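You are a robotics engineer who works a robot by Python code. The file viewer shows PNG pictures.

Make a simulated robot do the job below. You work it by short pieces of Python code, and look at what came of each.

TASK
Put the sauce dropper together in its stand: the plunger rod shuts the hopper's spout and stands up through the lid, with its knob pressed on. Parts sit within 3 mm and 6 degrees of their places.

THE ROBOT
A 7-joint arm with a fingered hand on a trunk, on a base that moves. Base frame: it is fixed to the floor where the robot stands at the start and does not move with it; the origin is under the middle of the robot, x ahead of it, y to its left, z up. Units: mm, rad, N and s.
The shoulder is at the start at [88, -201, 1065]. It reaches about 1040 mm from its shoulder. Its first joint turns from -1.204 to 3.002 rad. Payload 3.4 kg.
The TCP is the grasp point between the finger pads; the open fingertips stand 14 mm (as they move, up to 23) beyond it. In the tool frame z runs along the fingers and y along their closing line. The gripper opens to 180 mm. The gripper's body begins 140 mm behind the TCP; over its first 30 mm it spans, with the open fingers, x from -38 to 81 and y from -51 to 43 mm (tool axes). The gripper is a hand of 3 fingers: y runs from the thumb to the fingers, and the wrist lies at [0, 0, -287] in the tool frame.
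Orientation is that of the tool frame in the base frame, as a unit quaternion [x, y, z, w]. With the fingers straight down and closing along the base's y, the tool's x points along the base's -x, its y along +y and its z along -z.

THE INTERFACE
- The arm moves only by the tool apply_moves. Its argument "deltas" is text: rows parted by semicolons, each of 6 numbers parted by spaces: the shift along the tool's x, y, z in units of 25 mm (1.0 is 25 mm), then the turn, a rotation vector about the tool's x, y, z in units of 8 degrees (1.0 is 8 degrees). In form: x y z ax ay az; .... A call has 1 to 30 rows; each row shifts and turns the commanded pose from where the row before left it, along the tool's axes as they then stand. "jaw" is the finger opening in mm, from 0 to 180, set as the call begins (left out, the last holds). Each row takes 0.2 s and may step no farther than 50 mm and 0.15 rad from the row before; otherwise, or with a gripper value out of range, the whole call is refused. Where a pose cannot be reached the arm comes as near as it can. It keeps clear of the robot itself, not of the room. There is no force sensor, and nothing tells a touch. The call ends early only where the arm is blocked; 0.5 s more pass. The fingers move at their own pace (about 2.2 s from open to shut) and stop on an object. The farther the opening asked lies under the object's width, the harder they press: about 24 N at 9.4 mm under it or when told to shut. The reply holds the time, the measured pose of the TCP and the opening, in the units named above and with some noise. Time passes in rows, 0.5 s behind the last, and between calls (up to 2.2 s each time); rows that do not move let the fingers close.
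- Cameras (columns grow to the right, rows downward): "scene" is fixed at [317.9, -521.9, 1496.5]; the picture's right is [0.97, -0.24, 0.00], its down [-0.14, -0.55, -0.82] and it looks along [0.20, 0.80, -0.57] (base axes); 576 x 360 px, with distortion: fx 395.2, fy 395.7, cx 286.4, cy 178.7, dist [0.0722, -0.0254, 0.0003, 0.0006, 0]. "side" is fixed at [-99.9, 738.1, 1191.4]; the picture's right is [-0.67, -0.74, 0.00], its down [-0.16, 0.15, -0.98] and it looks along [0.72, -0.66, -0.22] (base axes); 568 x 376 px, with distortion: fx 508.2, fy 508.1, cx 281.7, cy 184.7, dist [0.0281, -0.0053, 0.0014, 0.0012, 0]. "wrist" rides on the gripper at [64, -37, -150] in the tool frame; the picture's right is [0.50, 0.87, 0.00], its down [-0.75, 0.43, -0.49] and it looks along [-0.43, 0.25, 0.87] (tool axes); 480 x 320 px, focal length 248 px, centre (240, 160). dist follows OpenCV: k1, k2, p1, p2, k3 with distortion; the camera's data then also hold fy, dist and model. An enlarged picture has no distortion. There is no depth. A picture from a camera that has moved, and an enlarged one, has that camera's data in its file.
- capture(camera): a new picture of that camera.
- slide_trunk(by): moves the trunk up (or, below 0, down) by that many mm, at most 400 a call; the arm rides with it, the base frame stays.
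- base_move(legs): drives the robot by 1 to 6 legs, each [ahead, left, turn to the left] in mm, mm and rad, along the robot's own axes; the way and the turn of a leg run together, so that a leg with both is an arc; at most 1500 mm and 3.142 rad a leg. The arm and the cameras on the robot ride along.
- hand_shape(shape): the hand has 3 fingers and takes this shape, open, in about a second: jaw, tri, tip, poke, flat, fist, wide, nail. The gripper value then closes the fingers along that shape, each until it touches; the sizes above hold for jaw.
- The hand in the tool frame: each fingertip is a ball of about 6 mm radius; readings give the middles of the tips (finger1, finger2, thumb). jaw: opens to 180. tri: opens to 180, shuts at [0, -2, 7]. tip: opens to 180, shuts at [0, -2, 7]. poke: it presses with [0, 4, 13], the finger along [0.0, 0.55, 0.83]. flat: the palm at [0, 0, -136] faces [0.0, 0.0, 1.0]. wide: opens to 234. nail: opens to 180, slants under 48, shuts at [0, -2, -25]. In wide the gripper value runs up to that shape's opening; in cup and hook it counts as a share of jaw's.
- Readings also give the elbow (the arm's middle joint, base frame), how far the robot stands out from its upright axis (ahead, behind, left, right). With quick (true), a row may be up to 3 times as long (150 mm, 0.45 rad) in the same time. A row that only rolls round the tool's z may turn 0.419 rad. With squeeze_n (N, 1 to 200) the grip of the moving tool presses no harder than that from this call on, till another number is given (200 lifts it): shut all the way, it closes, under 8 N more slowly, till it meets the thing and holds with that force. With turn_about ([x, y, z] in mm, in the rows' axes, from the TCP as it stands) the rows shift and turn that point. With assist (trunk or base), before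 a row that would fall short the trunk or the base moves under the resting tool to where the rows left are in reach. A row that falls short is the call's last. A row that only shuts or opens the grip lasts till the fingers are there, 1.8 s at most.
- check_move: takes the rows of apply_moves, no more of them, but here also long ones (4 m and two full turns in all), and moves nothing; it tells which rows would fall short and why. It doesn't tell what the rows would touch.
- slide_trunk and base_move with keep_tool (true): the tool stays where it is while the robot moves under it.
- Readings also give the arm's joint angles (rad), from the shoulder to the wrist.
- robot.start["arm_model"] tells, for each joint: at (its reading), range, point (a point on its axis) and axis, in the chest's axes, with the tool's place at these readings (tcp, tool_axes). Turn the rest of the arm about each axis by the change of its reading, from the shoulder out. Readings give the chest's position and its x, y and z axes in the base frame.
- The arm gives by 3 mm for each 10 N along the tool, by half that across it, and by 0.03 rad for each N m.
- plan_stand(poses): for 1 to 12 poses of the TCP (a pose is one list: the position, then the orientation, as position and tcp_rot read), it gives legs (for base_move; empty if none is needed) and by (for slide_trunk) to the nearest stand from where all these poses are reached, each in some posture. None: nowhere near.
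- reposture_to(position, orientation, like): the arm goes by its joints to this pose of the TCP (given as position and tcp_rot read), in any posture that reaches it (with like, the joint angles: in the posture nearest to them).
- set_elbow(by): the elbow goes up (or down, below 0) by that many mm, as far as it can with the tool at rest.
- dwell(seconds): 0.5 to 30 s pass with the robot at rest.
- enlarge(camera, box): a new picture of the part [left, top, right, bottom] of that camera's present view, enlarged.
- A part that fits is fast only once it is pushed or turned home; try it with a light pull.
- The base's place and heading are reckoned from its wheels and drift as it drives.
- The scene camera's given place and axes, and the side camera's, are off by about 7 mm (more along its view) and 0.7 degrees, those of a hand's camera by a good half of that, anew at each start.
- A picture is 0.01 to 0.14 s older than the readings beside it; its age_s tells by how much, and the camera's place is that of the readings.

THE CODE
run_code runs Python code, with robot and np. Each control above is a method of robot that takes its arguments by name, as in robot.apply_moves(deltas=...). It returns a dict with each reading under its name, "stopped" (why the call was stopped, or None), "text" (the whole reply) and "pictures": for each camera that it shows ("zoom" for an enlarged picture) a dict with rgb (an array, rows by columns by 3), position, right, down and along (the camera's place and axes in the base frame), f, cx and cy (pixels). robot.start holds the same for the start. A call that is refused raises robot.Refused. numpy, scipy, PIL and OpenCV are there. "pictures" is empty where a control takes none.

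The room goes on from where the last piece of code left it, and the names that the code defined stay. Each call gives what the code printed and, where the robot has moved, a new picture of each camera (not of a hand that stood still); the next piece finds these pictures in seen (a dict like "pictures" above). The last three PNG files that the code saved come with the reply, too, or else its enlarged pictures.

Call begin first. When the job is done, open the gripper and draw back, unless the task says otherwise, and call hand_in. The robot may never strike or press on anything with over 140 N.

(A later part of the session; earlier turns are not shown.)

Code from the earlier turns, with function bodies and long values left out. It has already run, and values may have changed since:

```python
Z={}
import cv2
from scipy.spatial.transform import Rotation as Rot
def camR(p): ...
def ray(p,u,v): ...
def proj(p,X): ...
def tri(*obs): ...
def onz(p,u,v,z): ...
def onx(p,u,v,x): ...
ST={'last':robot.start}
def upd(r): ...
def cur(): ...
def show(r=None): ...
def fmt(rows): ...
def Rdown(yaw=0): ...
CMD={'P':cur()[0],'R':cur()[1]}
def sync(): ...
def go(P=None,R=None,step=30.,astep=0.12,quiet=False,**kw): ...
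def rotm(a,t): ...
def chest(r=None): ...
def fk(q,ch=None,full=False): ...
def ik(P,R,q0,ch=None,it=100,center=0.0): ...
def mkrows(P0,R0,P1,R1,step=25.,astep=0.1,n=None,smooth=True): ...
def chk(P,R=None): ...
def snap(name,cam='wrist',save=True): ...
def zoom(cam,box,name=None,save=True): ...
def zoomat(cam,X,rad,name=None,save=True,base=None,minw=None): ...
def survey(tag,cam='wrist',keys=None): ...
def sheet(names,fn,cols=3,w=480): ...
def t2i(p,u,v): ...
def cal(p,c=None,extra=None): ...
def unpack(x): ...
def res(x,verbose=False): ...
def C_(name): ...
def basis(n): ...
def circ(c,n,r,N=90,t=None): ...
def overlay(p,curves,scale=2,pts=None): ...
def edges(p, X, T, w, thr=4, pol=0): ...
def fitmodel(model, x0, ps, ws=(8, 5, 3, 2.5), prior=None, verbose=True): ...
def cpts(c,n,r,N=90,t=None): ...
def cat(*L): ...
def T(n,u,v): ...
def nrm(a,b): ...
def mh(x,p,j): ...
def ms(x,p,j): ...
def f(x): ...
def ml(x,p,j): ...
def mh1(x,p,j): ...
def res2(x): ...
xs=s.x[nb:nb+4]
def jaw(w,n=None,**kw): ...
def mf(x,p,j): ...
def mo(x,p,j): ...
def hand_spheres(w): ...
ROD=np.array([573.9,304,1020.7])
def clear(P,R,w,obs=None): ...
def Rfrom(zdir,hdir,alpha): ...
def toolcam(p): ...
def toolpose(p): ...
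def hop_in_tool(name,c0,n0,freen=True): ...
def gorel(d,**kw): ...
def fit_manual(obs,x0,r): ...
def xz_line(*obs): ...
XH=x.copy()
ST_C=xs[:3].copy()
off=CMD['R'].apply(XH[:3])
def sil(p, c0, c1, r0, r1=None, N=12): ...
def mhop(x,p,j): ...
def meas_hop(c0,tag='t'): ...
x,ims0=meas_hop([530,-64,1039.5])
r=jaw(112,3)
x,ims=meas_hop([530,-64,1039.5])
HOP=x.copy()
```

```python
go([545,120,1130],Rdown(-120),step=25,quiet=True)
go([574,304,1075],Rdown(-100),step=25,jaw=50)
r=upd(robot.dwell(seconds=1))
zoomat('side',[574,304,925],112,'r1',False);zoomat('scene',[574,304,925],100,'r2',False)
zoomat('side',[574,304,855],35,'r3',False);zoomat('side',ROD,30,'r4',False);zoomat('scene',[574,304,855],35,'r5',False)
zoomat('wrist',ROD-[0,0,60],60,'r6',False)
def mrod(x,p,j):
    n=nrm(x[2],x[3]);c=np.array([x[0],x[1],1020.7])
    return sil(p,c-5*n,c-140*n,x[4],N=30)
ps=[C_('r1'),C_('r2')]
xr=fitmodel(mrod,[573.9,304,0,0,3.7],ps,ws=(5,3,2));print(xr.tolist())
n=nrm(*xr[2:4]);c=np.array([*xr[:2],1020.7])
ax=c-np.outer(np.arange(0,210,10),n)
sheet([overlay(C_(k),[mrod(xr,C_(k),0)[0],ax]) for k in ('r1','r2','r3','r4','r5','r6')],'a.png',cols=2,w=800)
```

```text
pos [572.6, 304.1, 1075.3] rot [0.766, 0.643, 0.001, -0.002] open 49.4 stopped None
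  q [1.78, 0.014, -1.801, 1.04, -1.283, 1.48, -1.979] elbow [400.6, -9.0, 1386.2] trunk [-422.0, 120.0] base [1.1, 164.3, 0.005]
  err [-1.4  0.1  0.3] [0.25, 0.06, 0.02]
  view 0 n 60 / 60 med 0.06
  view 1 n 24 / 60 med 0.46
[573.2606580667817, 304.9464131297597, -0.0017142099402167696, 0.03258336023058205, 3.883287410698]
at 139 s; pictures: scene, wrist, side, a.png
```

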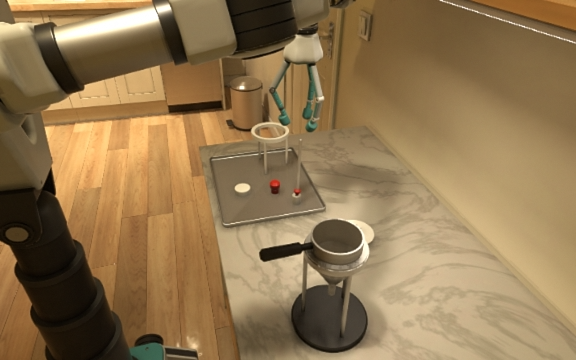

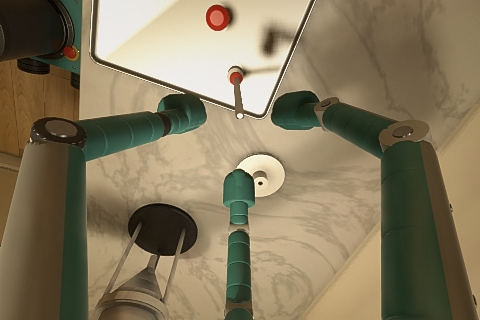

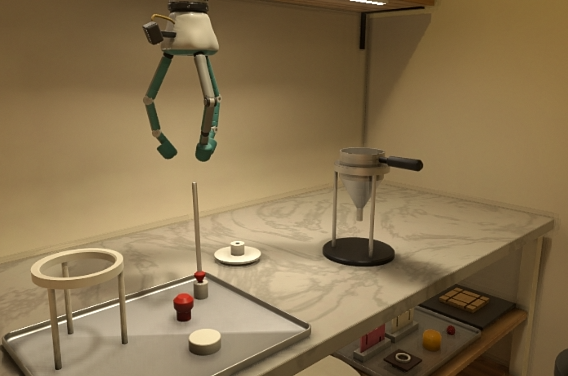

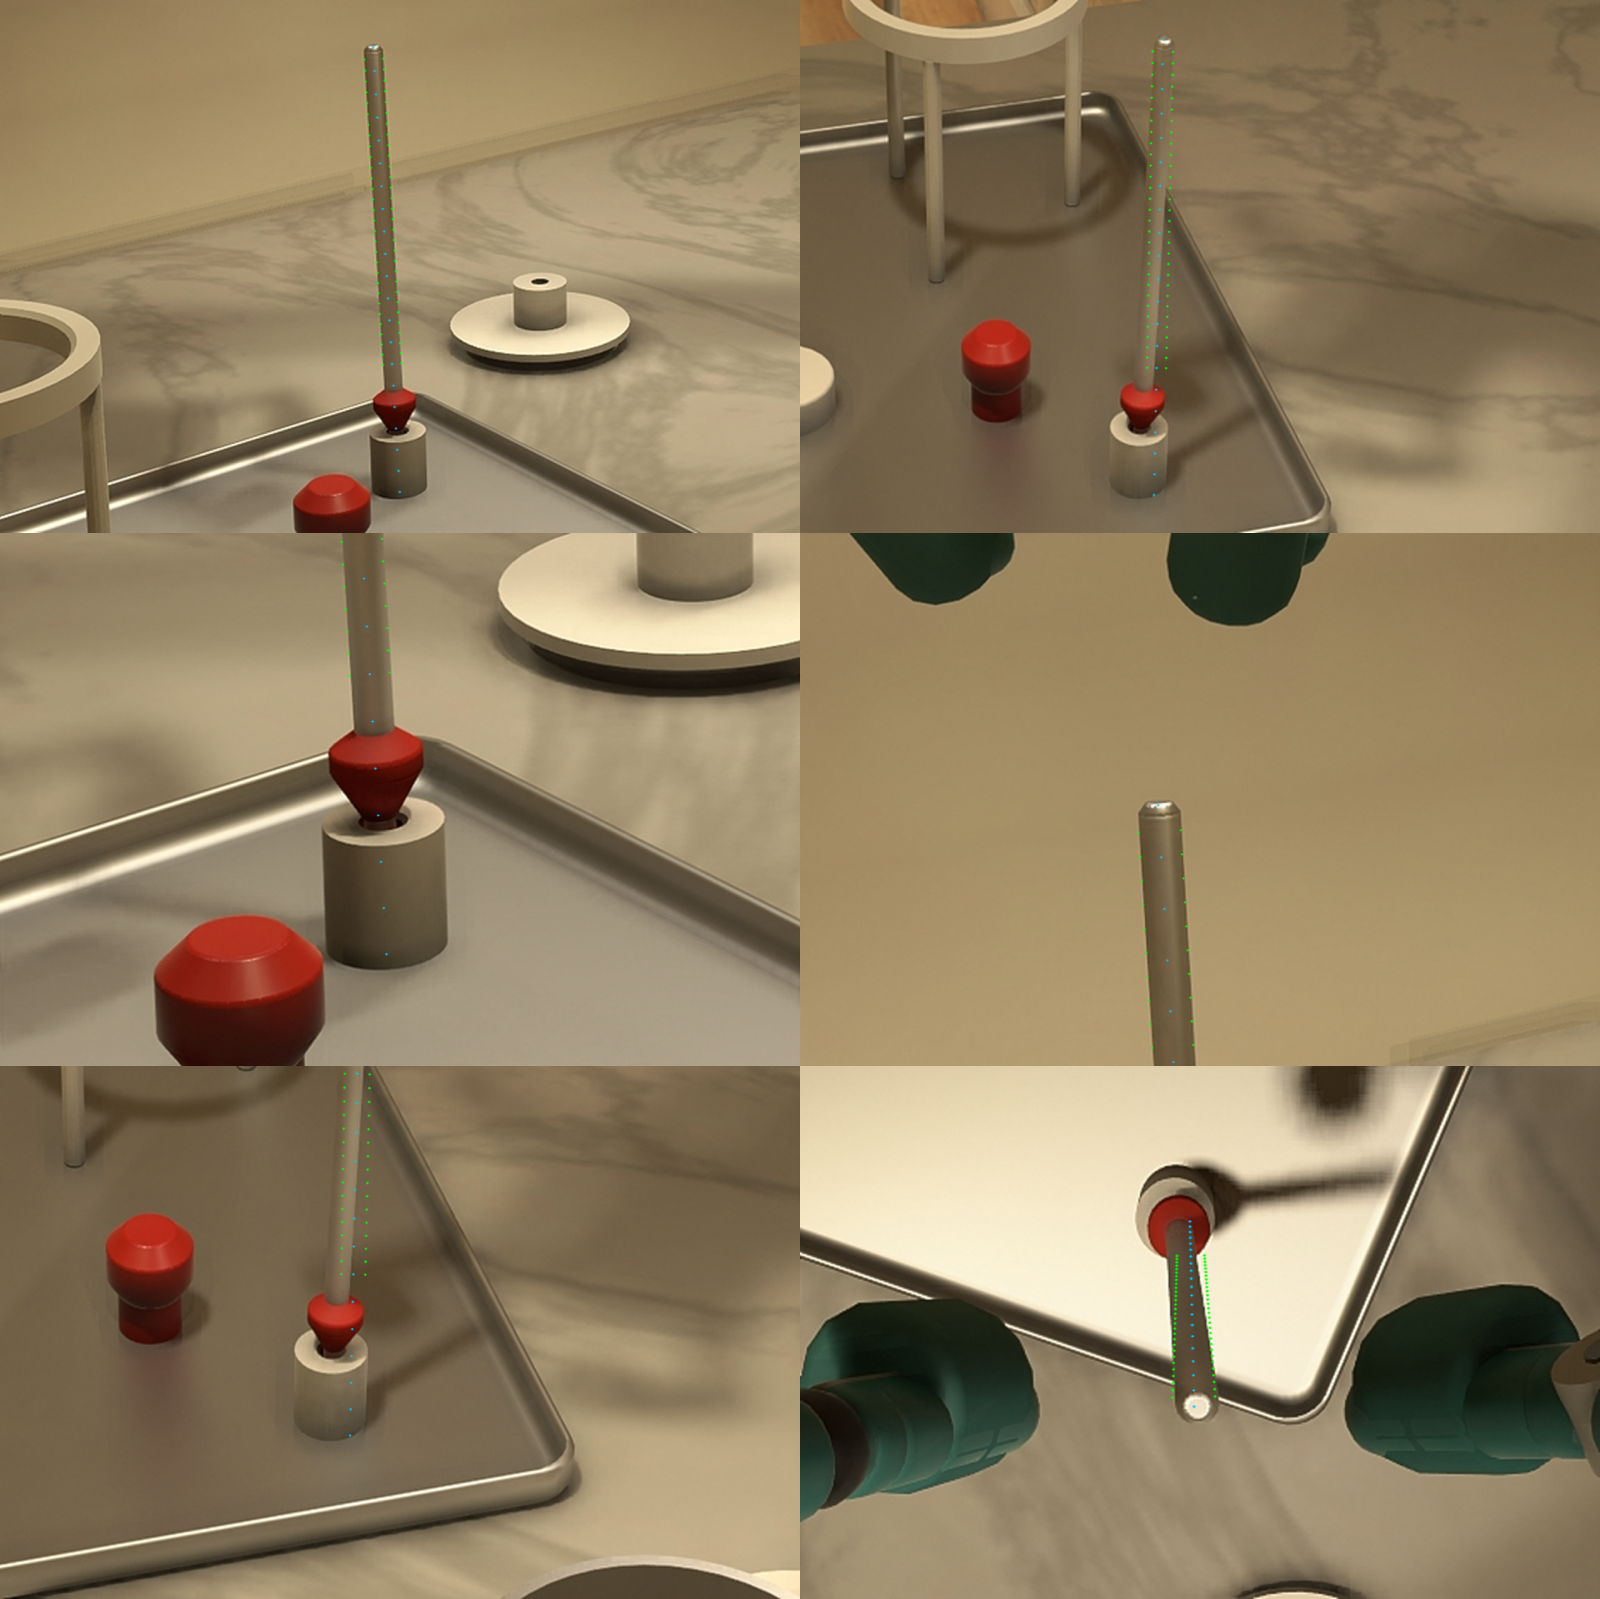

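```python
def T8(n,u,v): return T(n,u*.6,v*.6)
cn=tri(T8('r3',376,759-533),T8('r5',335,1311-1066),T8('r6',379,1226-1066));print('cone',cn)
print('holder top',tri(T8('r3',383,822-533),T8('r5',331,1350-1066)))
d=ROD-cn[0];ps=[C_('r1'),C_('r2')]
xr=fitmodel(mrod,[573.9,304,d[0]/d[2],d[1]/d[2],3.9],ps,ws=(3,2));print(xr.tolist())
RN=nrm(*xr[2:4]);c=np.array([*xr[:2],1020.7]);print(np.degrees(xr[2:4]),np.linalg.norm(d))
ax=c-np.outer(np.arange(0,210,10),RN)
sheet([overlay(C_(k),[mrod(xr,C_(k),0)[0],ax]) for k in ('r2','r3','r6')],'a.png',cols=3,w=600)
```

```text
cone (array([568.59, 303.46, 865.29]), array([0.76, 0.4 , 0.6 ]))
holder top (array([567.53, 302.08, 851.99]), array([0.01, 0.01]))
  view 0 n 60 / 60 med 0.05
  view 1 n 32 / 60 med 0.07
[573.7917861089289, 304.6094208202544, 0.03204040948709342, 0.011210823887219253, 3.8980490054096055]
[1.84 0.64] 155.50231893028766
at 139 s; pictures: a.png
```

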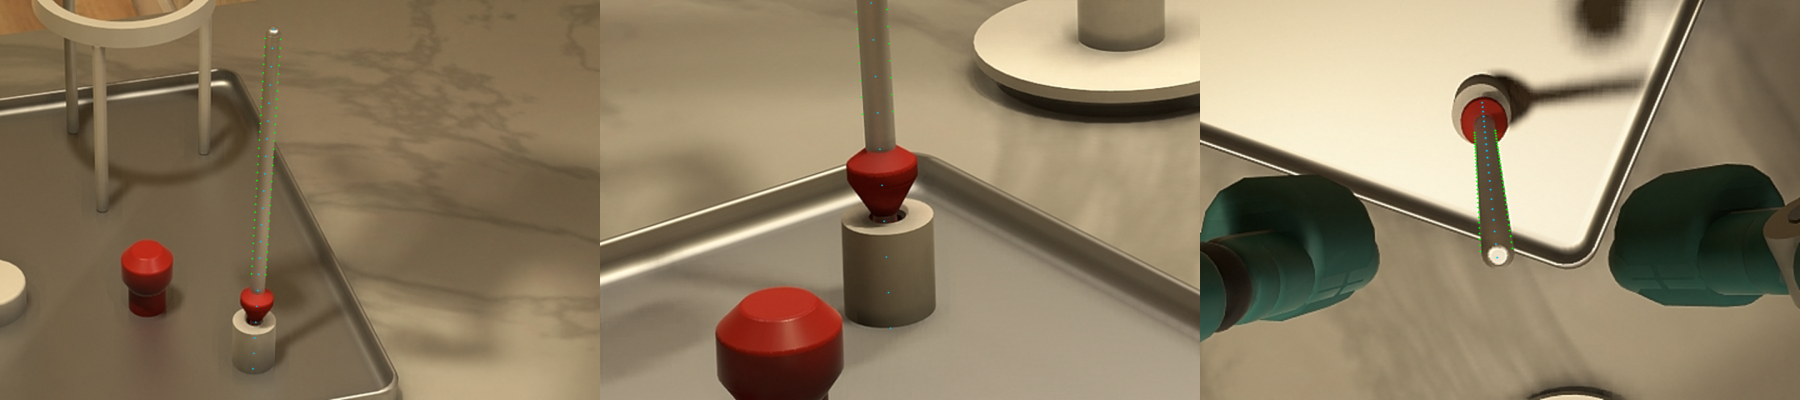

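```python
def Ralign(n,yaw):
    n=np.array(n,float);n/=np.linalg.norm(n);a=np.cross([0,0,1.],n);s=np.linalg.norm(a)
    return (Rot.from_rotvec(a/s*np.arcsin(s)) if s>1e-9 else Rot.identity())*Rdown(yaw)
top=np.array([573.8,304.3,1020.7])
go(top+30*RN,Ralign(RN,-100),step=12,jaw=26,quiet=True)
go(top-14*RN,step=8)
r=upd(robot.dwell(seconds=1));print(r['opening'],r['fingertips'])
zoomat('wrist',top-21*RN,25,'t1',False);zoomat('side',top,35,'t2',False);zoomat('scene',top,35,'t3',False)
p=toolcam(Z['t1'])
sheet([overlay(p,[np.outer(np.arange(-14,100,7),[0,0,1.])]),'t2','t3'],'a.png',cols=3,w=600)
```

```text
pos [571.4, 303.7, 1007.2] rot [0.766, 0.643, -0.015, -0.007] open 26.0 stopped None
  q [1.679, -0.009, -1.84, 0.997, -1.319, 1.424, -1.998] elbow [407.3, -0.0, 1350.1] trunk [-422.0, 120.0] base [1.1, 164.3, 0.005]
  err [-1.95 -0.44  0.49] [0.15, -0.0, 0.02]
26.0 [[16.6, 9.8, 6.9], [-17.3, 9.1, 6.8], [0.1, -19.5, 7.1]]
at 144 s; pictures: scene, wrist, side, a.png
```

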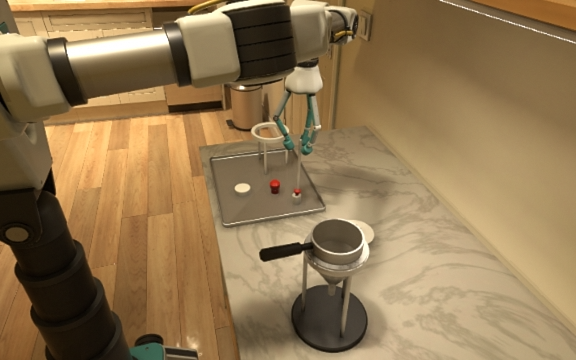

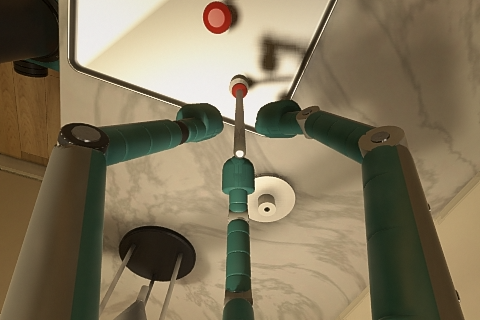

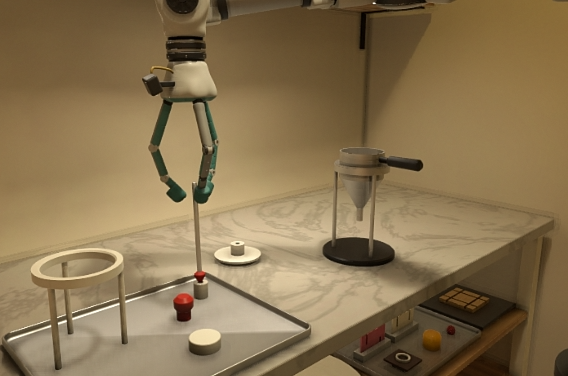

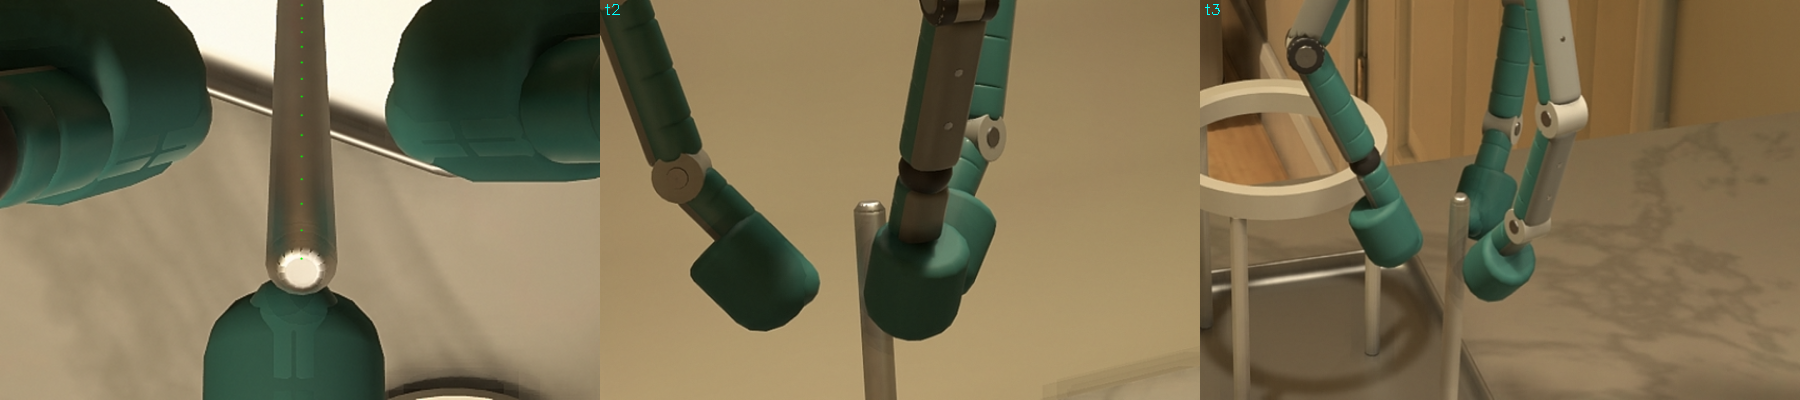

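```python
gorel([-1.1,0.65,0],step=2,quiet=True)
r=jaw(14,2,squeeze_n=10);print(r['opening'],r['fingertips'])
r=jaw(0,6,squeeze_n=10);print(r['opening'],r['fingertips'])
r=upd(robot.dwell(seconds=0.5));print(r['opening'],r['fingertips'])
zoomat('wrist',top-21*RN,25,'t1',False);zoomat('side',top,35,'t2',False);zoomat('scene',top,35,'t3',False)
p=toolcam(Z['t1'])
sheet([overlay(p,[np.outer(np.arange(-14,100,7),[0,0,1.])]),'t2','t3'],'a.png',cols=3,w=600)
```

```text
15.1 [[12.9, 6.3, 7.8], [-12.5, 7.2, 7.8], [0.2, -13.1, 6.7]]
4.0 [[7.2, 3.9, 7.5], [-5.9, 3.8, 7.3], [0.0, -6.7, 6.8]]
4.0 [[7.2, 3.9, 7.5], [-5.9, 3.8, 7.3], [0.0, -6.7, 6.8]]
at 148 s; pictures: scene, wrist, side, a.png
```

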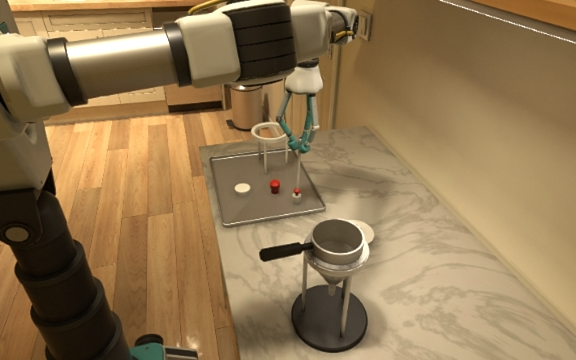

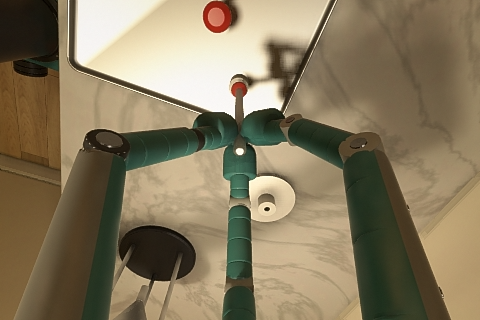

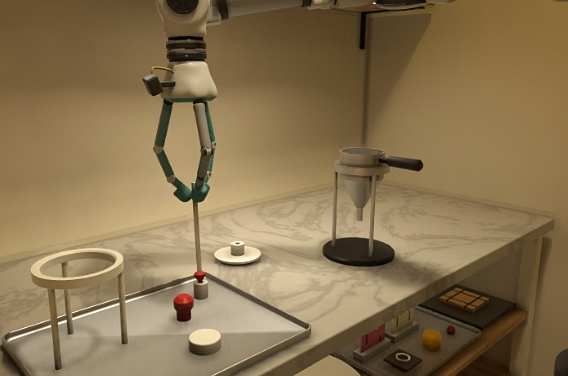

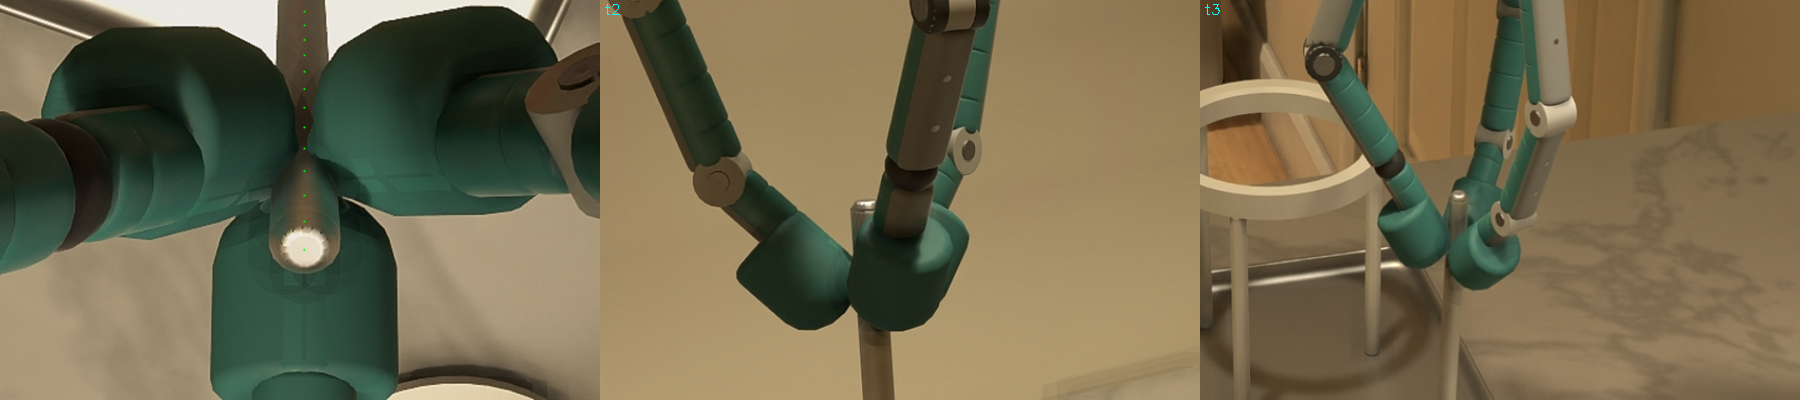

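```python
go(CMD['P']+45*RN,step=5)
r=upd(robot.dwell(seconds=1));print(r['opening'],r['fingertips'])
top2=top+45*RN
zoomat('side',top2-100*RN,125,'r1',False);zoomat('scene',top2-100*RN,110,'r2',False);zoomat('side',top2-180*RN,35,'r3',False);zoomat('side',top2,35,'r4',False)
sheet(['r1','r2','r3','r4'],'a.png',cols=2,w=800)
```

```text
pos [574.6, 303.9, 1051.6] rot [0.766, 0.643, -0.015, -0.007] open 3.9 stopped None
  q [1.737, -0.005, -1.806, 0.991, -1.292, 1.487, -2.007] elbow [406.9, -1.7, 1372.5] trunk [-422.0, 120.0] base [1.1, 164.3, 0.005]
  err [-0.64  0.45 -0.08] [0.15, -0.0, 0.02]
4.1 [[7.2, 3.9, 7.5], [-5.9, 3.8, 7.3], [-0.9, -9.1, 6.8]]
at 153 s; pictures: scene, wrist, side, a.png
```

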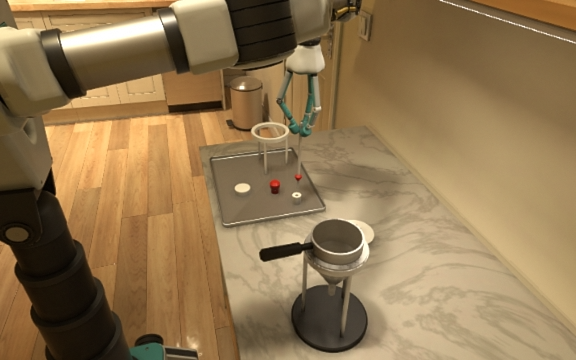

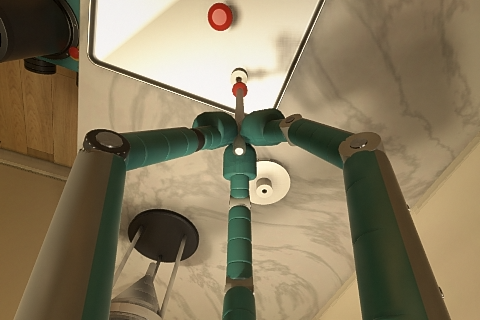

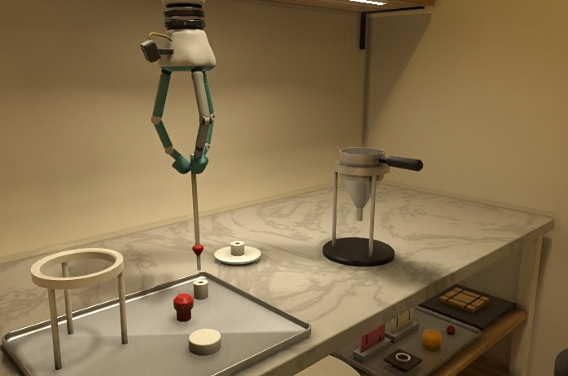

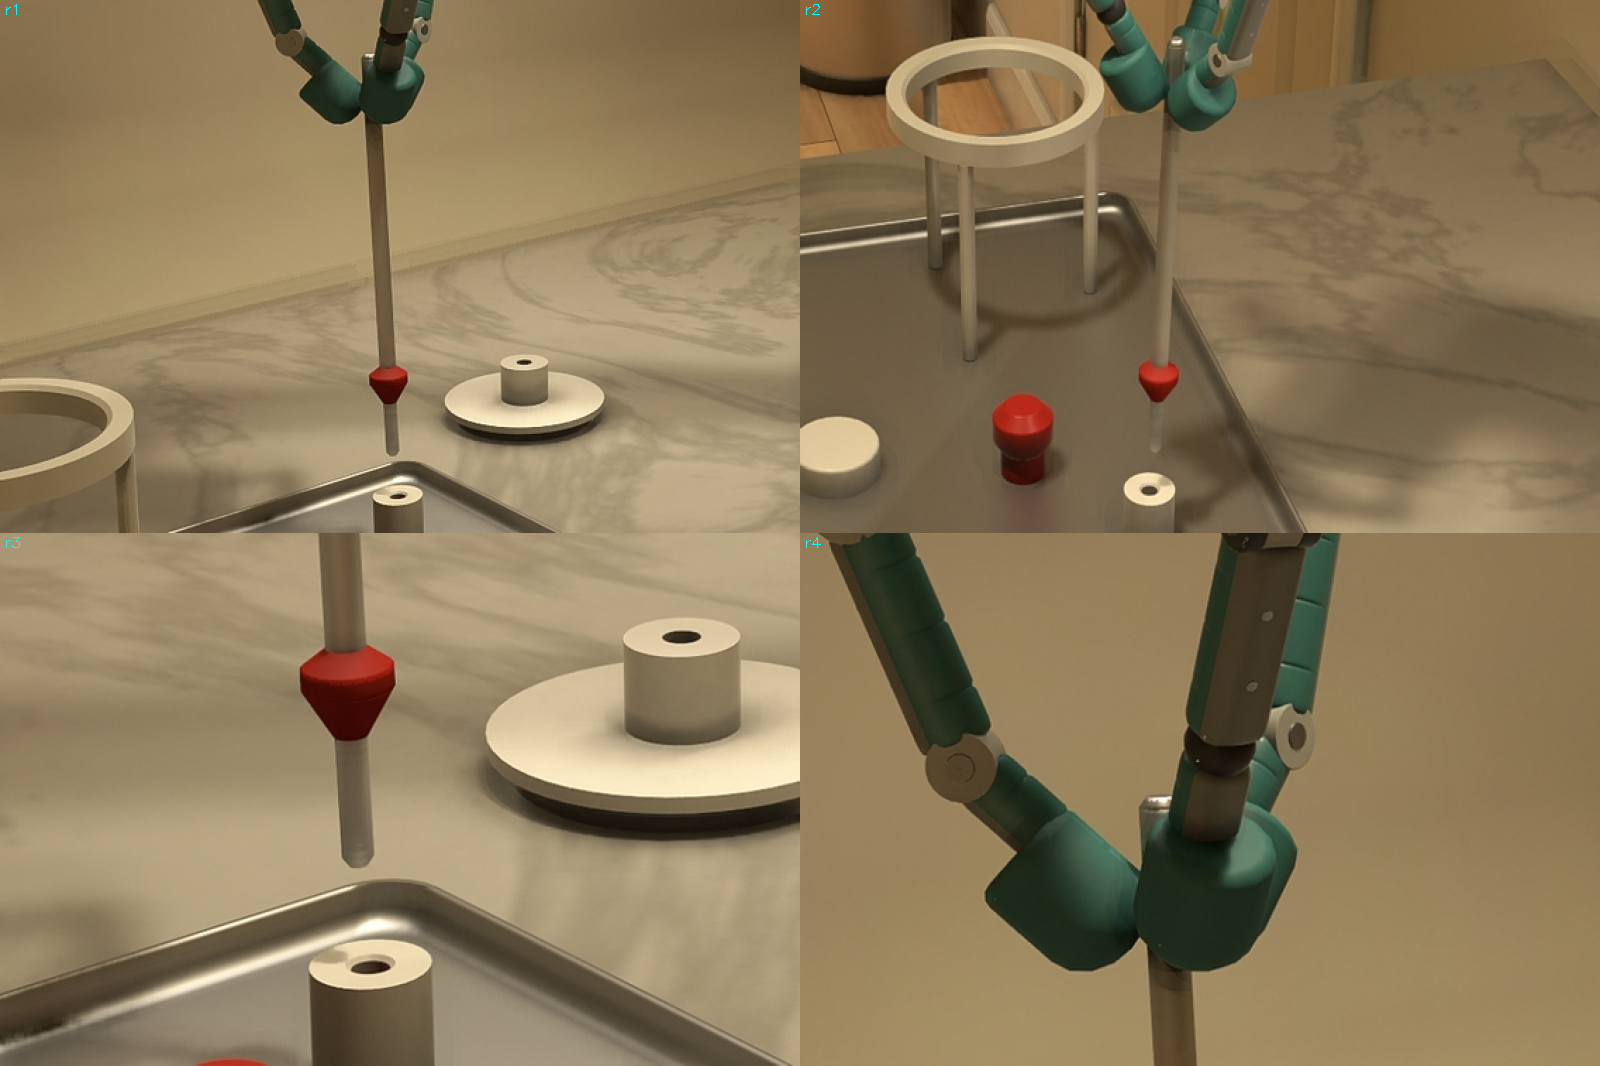

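```python
go([565,240,1200],Rdown(-110),step=20,quiet=True)
go([545,100,1240],Rdown(-120),step=20,quiet=True)
go([530,-64.8,1240],Rdown(-130),step=18)
r=upd(robot.dwell(seconds=1.5));print(r['opening'])
def mrod2(x,p,j):
    n=nrm(x[3],x[4]);c=x[:3]
    return cat(sil(p,c-RL[0]*n,c-RL[1]*n,3.9,N=30),sil(p,c-171*n,c-191*n,3.15,N=8),sil(p,c-159*n,c-166*n,8.1,4.2,N=6))
RL=[36,146]
def meas_rod(c0,n0=(0,0),ws=(6,4,3,2)):
    c0=np.array(c0,float)
    zoomat('side',c0-[0,0,100],115,'r1',False);zoomat('scene',c0-[0,0,100],100,'r2',False)
    ps=[C_('r1'),C_('r2')]
    x=fitmodel(mrod2,[*c0,*n0],ps,ws=ws,prior=lambda x:[(x[2]-c0[2])/2])
    n=nrm(*x[3:5]);print('top',x[:3],'tilt',np.degrees(x[3:5]),'tip',x[:3]-195*n)
    return x,[overlay(p,[mrod2(x,p,0)[0]]) for p in ps]
x,ims=meas_rod(CMD['P']+[0,0.8,14.5])
sheet(ims,'a.png',cols=2,w=900)
```

```text
pos [529.1, -64.6, 1239.5] rot [0.906, 0.423, 0.002, -0.002] open 4.1 stopped None
  q [2.066, 0.838, -1.751, 1.503, -1.264, 1.775, -1.777] elbow [272.5, -299.5, 1450.0] trunk [-427.0, 115.0] base [1.1, 164.4, 0.005]
  err [-0.9  0.2 -0.5] [0.3, -0.11, 0.05]
3.1
  view 0 n 49 / 88 med 0.57
  view 1 n 19 / 88 med 0.54
top [ 531.47  -62.9  1251.48] tilt [0.67 0.23] tip [ 529.2   -63.68 1056.5 ]
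at 163 s; pictures: scene, wrist, side, a.png
```

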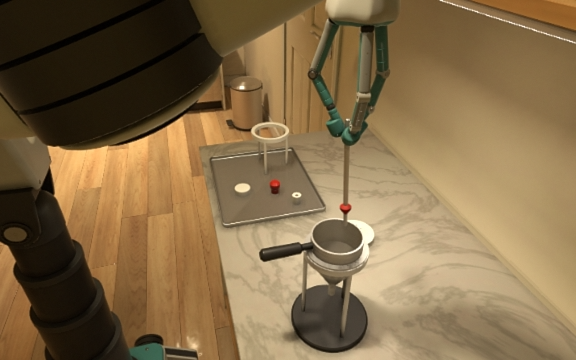

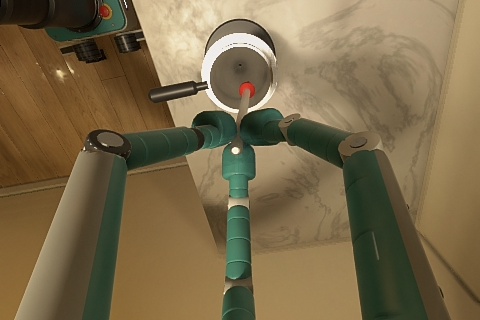

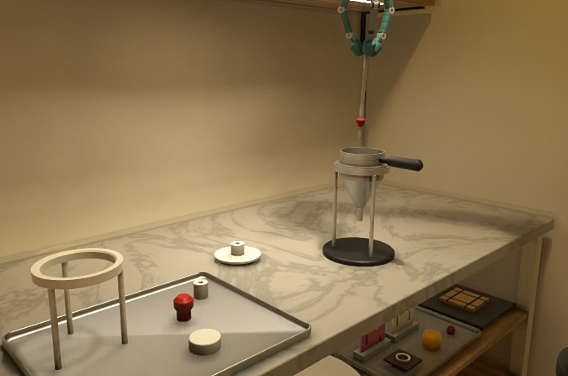

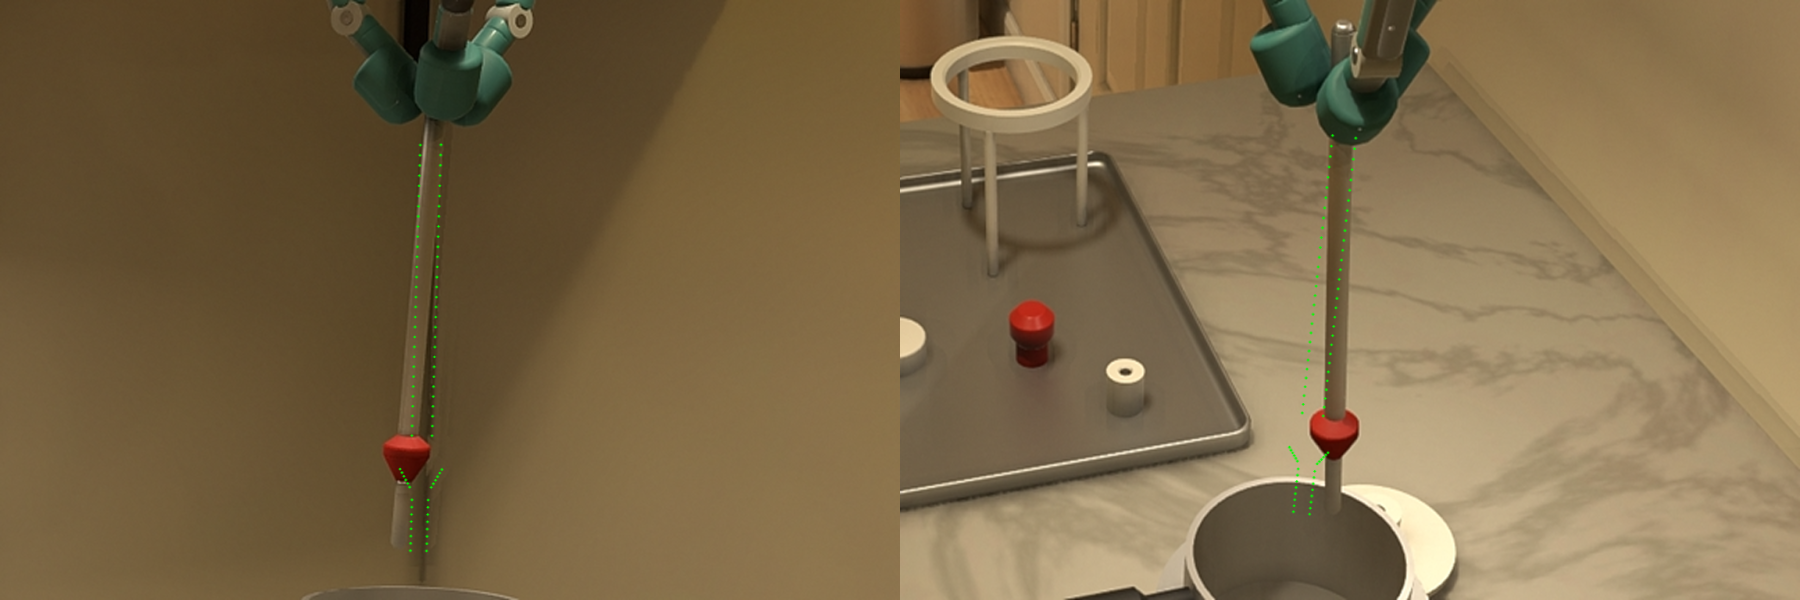

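```python
def redc(p,near=None,rad=60):
    im=p['rgb'].astype(float);m=(im[...,0]>1.9*im[...,1])&(im[...,0]>1.9*im[...,2])&(im[...,0]>35)
    n,lab,st,ce=cv2.connectedComponentsWithStats(m.astype(np.uint8))
    best=None
    for i in range(1,n):
        if st[i,4]<15: continue
        d=np.linalg.norm(ce[i]-near) if near is not None else -st[i,4]
        if best is None or d<best[0]: best=(d,i)
    return ce[best[1]]
for i in range(4):
    r=upd(robot.dwell(seconds=0.5 if i<2 else 2))
    p=zoom('wrist',[200,70,290,170],'w%d'%i,False);print(r['clock'],r['opening'],r['fingertips'],redc(p))
def cone3d(c0):
    zoomat('side',c0,30,'k1',False);zoomat('scene',c0,30,'k2',False)
    return tri(*[(C_(k),*redc(Z[k],proj(C_(k),c0)[0])) for k in ('k1','k2')])
cn=cone3d([537,-64,1097]);print(cn)
g=CMD['P']+[0,0.8,-7];d=g-cn[0];d/=d[2]
x,ims=meas_rod(g+21*d,d[:2],ws=(4,3,2))
sheet(ims+['w0','w3'],'a.png',cols=2,w=800)
```

```text
163.9 2.9 [[6.1, 3.5, 6.8], [-5.8, 2.8, 6.8], [0.2, -7.7, 7.9]] [245.75  60.01]
164.4 2.9 [[6.1, 3.5, 6.8], [-5.8, 2.8, 6.8], [0.2, -7.7, 7.9]] [245.81  60.03]
166.4 4.4 [[7.1, 3.4, 5.8], [-6.1, 4.0, 7.4], [0.3, -8.6, 6.8]] [238.26  55.74]
168.4 4.4 [[5.5, 3.0, 6.2], [-5.9, 3.4, 6.6], [0.3, -8.6, 6.8]] [237.58  55.75]
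(array([ 535.09,  -63.36, 1096.57]), array([0.03, 0.03]))
  view 0 n 87 / 88 med 0.11
  view 1 n 85 / 88 med 0.08
top [ 527.84  -62.92 1254.46] tilt [-2.61  0.05] tip [ 536.7   -63.09 1059.66]
at 168 s; pictures: scene, wrist, side, a.png
```

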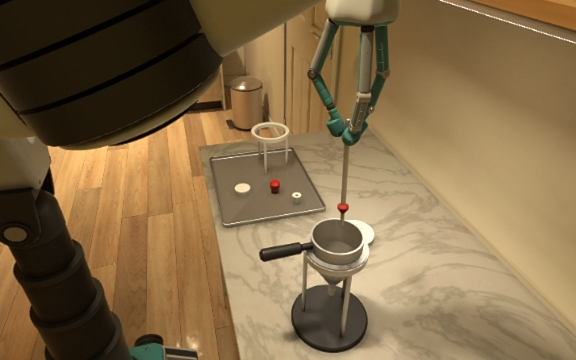

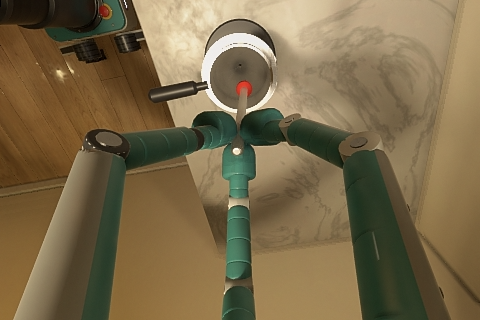

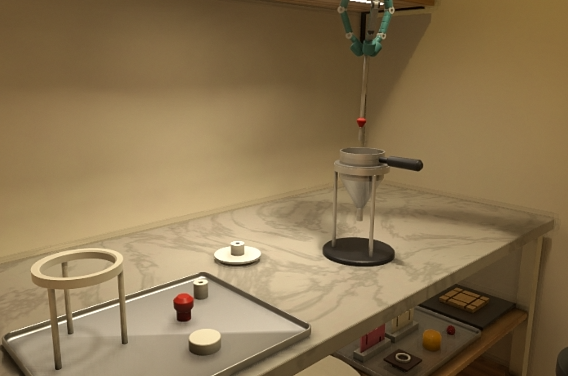

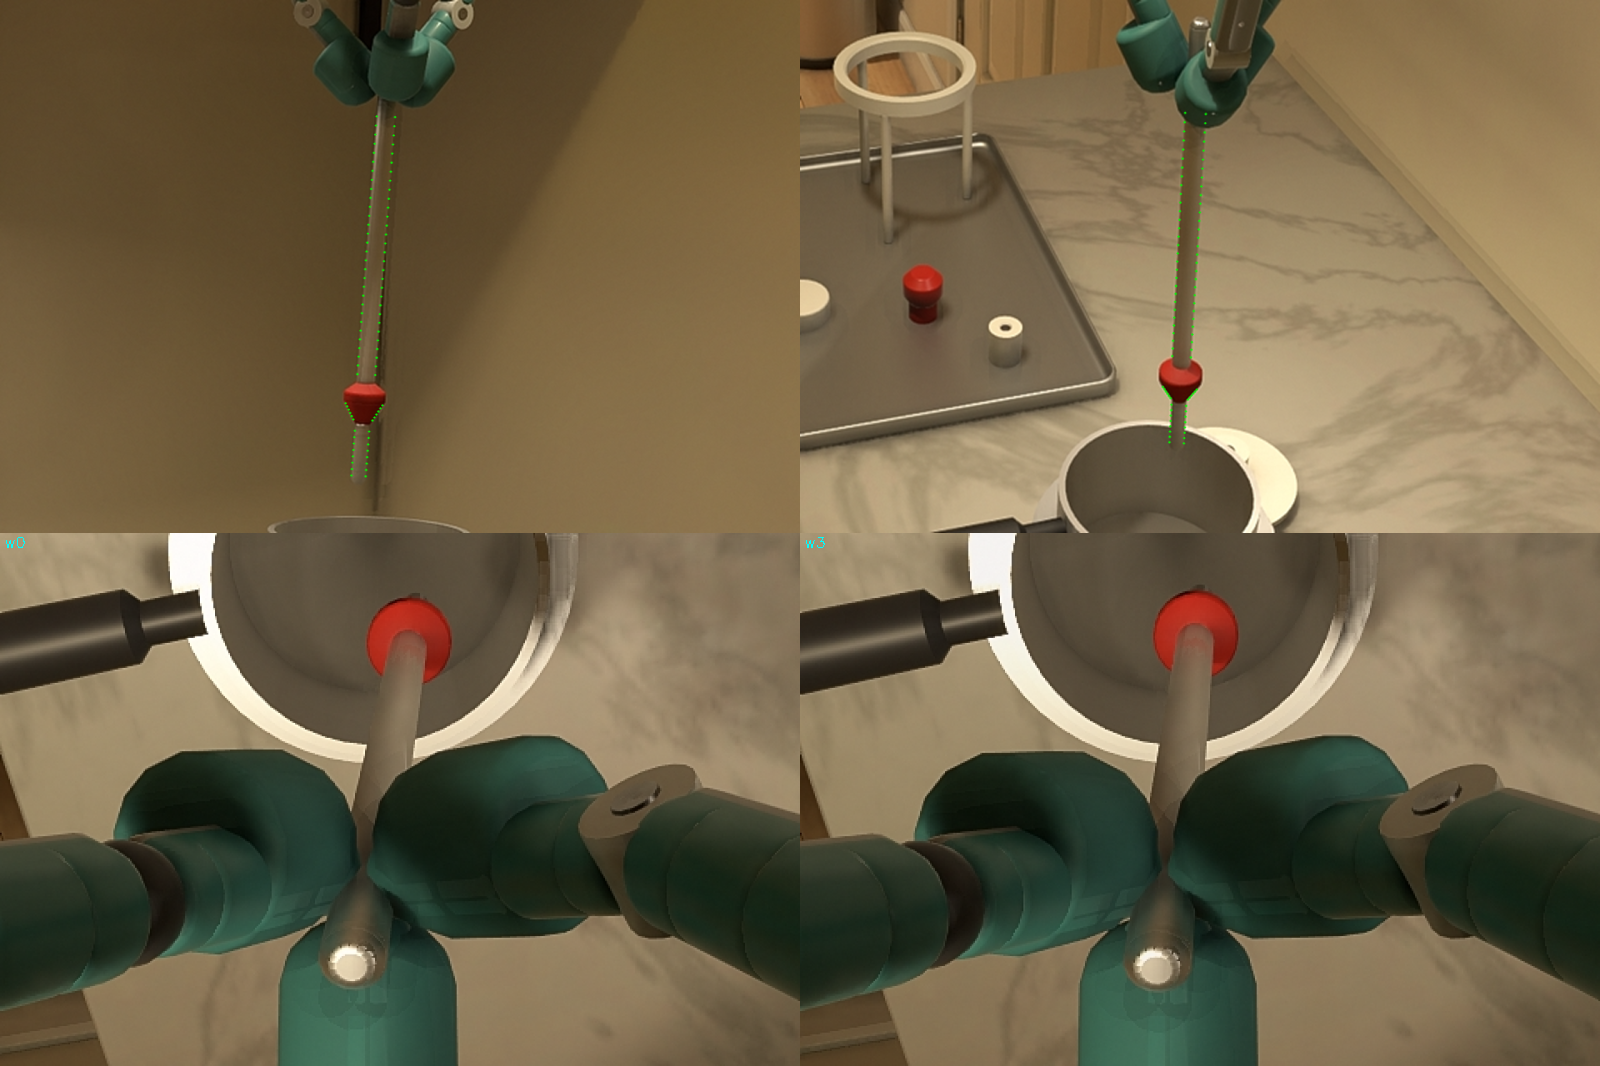

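```python
def plumb(x,target,zref,dz=0,gain=1.0,**kw):
    # x: rod pose (top, slopes). turn the hand about the grip point so the rod is plumb over target
    n=nrm(*x[3:5]);g=x[:3]-21.5*n
    a=np.cross(n,[0,0,1.]);dR=Rot.from_rotvec(a*gain)
    gc=CMD['P']+CMD['R'].apply([0,0,7]);Rn=dR*CMD['R']
    gc=gc+[target[0]-g[0],target[1]-g[1],dz]
    return go(gc-Rn.apply([0,0,7]),Rn,**kw)
plumb(x,HOP[:2],0,dz=-10,step=4,astep=0.012)
r=upd(robot.dwell(seconds=1))
cn=cone3d([530,-64,1087]);print(cn)
g=np.array([530.1,-64,CMD['P'][2]-7]);d=g-cn[0];d/=d[2]
x,ims=meas_rod(g+21.5*d,d[:2],ws=(4,3,2))
sheet(ims,'a.png',cols=2,w=700)
```

```text
pos [531.2, -66.3, 1228.8] rot [0.906, 0.422, -0.019, -0.012] open 4.4 stopped None
  q [2.053, 0.82, -1.778, 1.464, -1.241, 1.78, -1.801] elbow [279.6, -295.8, 1446.2] trunk [-427.0, 115.0] base [1.1, 164.3, 0.005]
  err [-0.43 -0.44 -1.19] [0.28, -0.05, -0.06]
(array([ 531.01,  -64.57, 1085.97]), array([0.11, 0.11]))
  view 0 n 85 / 88 med 0.12
  view 1 n 76 / 88 med 0.09
top [ 530.19  -64.33 1243.94] tilt [-0.26 -0.02] tip [ 531.07  -64.26 1048.94]
at 171 s; pictures: scene, wrist, side, a.png
```

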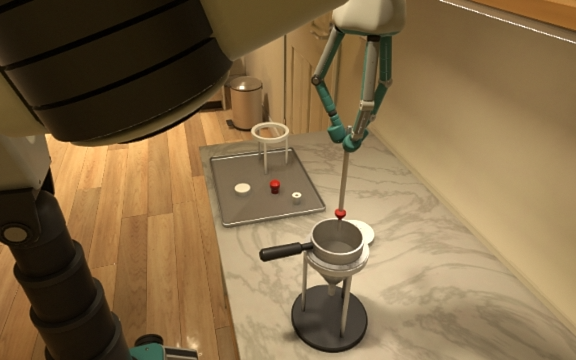

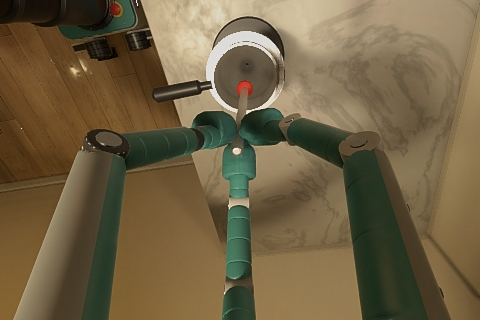

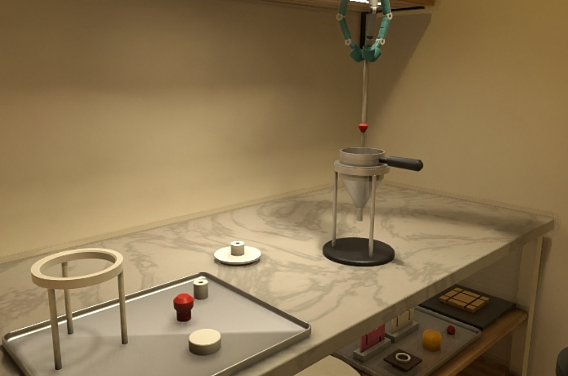

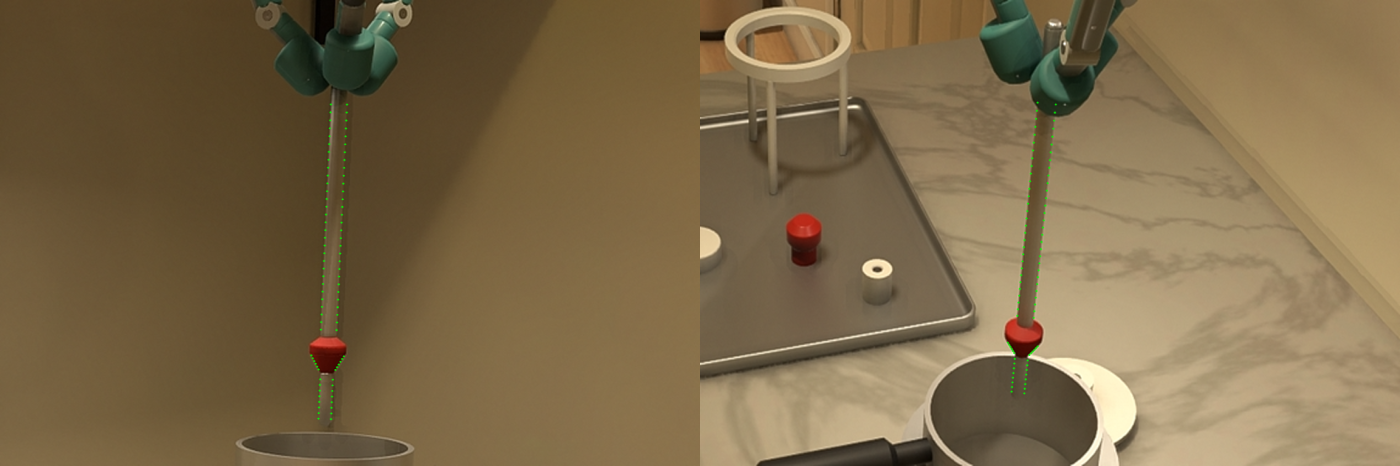

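```python
go(CMD['P']+[-0.5,0.2,-117],step=12)
r=upd(robot.dwell(seconds=1))
def mrod3(x,p,j):
    n=nrm(x[3],x[4]);c=x[:3]
    return sil(p,c-RL[0]*n,c-RL[1]*n,3.9,N=30)
def meas_rod3(c0,n0=(0,0),ws=(5,3,2),rl=(38,80),rad=55):
    RL[:]=rl;c0=np.array(c0,float)
    zoomat('side',c0-[0,0,45],rad,'r1',False);zoomat('scene',c0-[0,0,45],rad,'r2',False)
    ps=[C_('r1'),C_('r2')]
    x=fitmodel(mrod3,[*c0,*n0],ps,ws=ws,prior=lambda x:[(x[2]-c0[2])*10])
    n=nrm(*x[3:5]);print('top',x[:3],'tilt',np.degrees(x[3:5]),'tip',x[:3]-195*n)
    return x,[overlay(p,[mrod3(x,p,0)[0],x[None,:3]]) for p in ps]
x,ims=meas_rod3([530,-64,1127])
p=zoom('wrist',[195,50,295,130],'w0',False)
sheet(ims+[overlay(C_('w0'),[circ([*HOP[:2],919.6],[0,0,1],3.6,20),circ(HOP[:3],[0,0,1],41.85)])],'a.png',cols=3,w=640)
```

```text
pos [529.7, -65.1, 1112.0] rot [0.906, 0.422, -0.02, -0.012] open 4.3 stopped None
  q [1.888, 0.873, -1.824, 1.578, -1.347, 1.59, -1.763] elbow [280.0, -310.8, 1401.8] trunk [-427.0, 115.0] base [1.1, 164.3, 0.005]
  err [-1.43  0.56 -0.99] [0.23, 0.05, -0.05]
  view 0 n 25 / 60 med 0.08
  view 1 n 39 / 60 med 0.21
top [ 530.    -63.29 1127.  ] tilt [-0.05  0.52] tip [530.15 -65.05 932.01]
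at 176 s; pictures: scene, wrist, side, a.png
```

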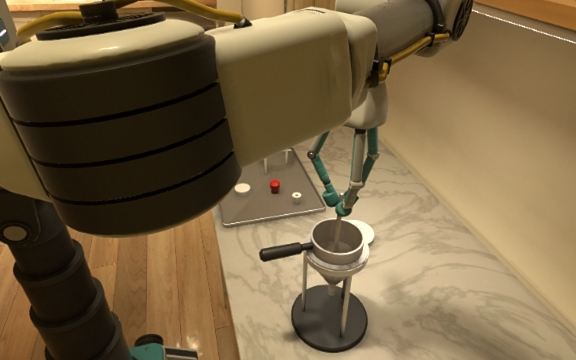

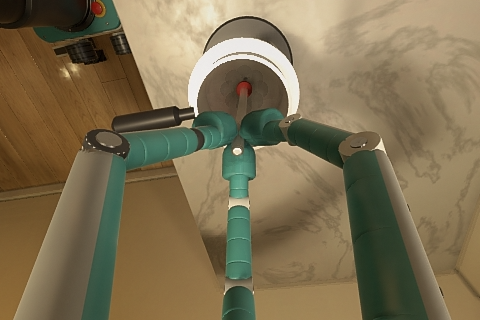

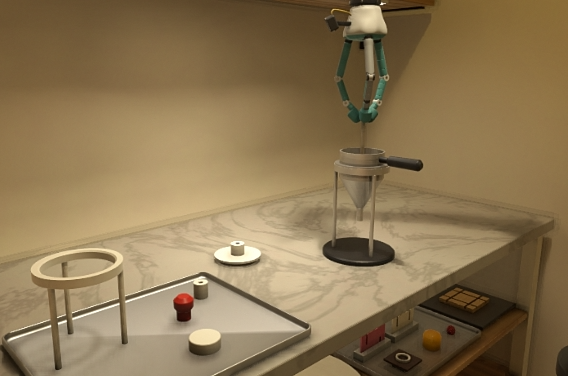

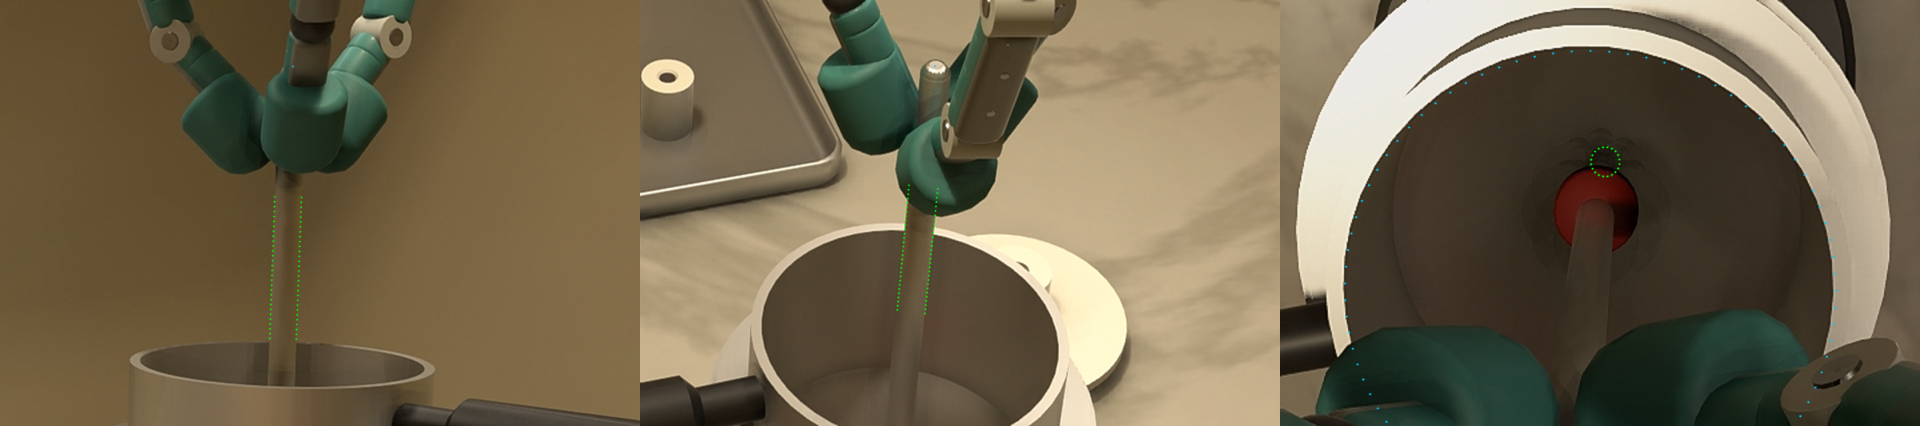

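```python
def rodtop_w():
    p=zoom('wrist',[200,125,280,178],'w1',False);g=p['rgb'].astype(float).mean(2)
    m=g>max(170,0.8*g[60:260,150:330].max());m[:60]=0;m[260:]=0;m[:,:150]=0;m[:,330:]=0
    yy,xx=np.nonzero(m);return np.array([xx.mean(),yy.mean(),len(xx)])
print(rodtop_w())
ims=[]
for dz in (-14,-8,-10,-5):
    go(CMD['P']+[0,0,dz],step=3,quiet=True)
    print(CMD['P'],ST['last']['position'],ST['last']['opening'],rodtop_w())
x,ims=meas_rod3([530,-64,1090],rl=(38,50))
p=zoom('wrist',[195,50,295,130],'w0',False)
zoomat('side',[530,-64,900],30,'t1',False)
sheet(ims+['w0','w1','t1'],'a.png',cols=3,w=640)
```

```text
[221.05 148.32 443.  ]
[ 531.13  -65.66 1098.99] [530.5, -65.8, 1098.1] 4.6 [224.3  147.62 444.  ]
[ 531.13  -65.66 1090.99] [529.6, -66.2, 1088.8] 4.6 [223.69 147.45 447.  ]
[ 531.13  -65.66 1080.99] [530.0, -65.5, 1080.4] 4.5 [222.31 146.69 454.  ]
[ 531.13  -65.66 1075.99] [529.6, -64.9, 1074.1] 4.5 [224.33 148.07 465.  ]
  view 0 n 43 / 60 med 0.08
  view 1 n 10 / 60 med 0.37
top [ 533.42  -68.01 1090.  ] tilt [ 4.1  -5.01] tip [519.54 -51.06 896.23]
at 181 s; pictures: scene, wrist, side, a.png
```

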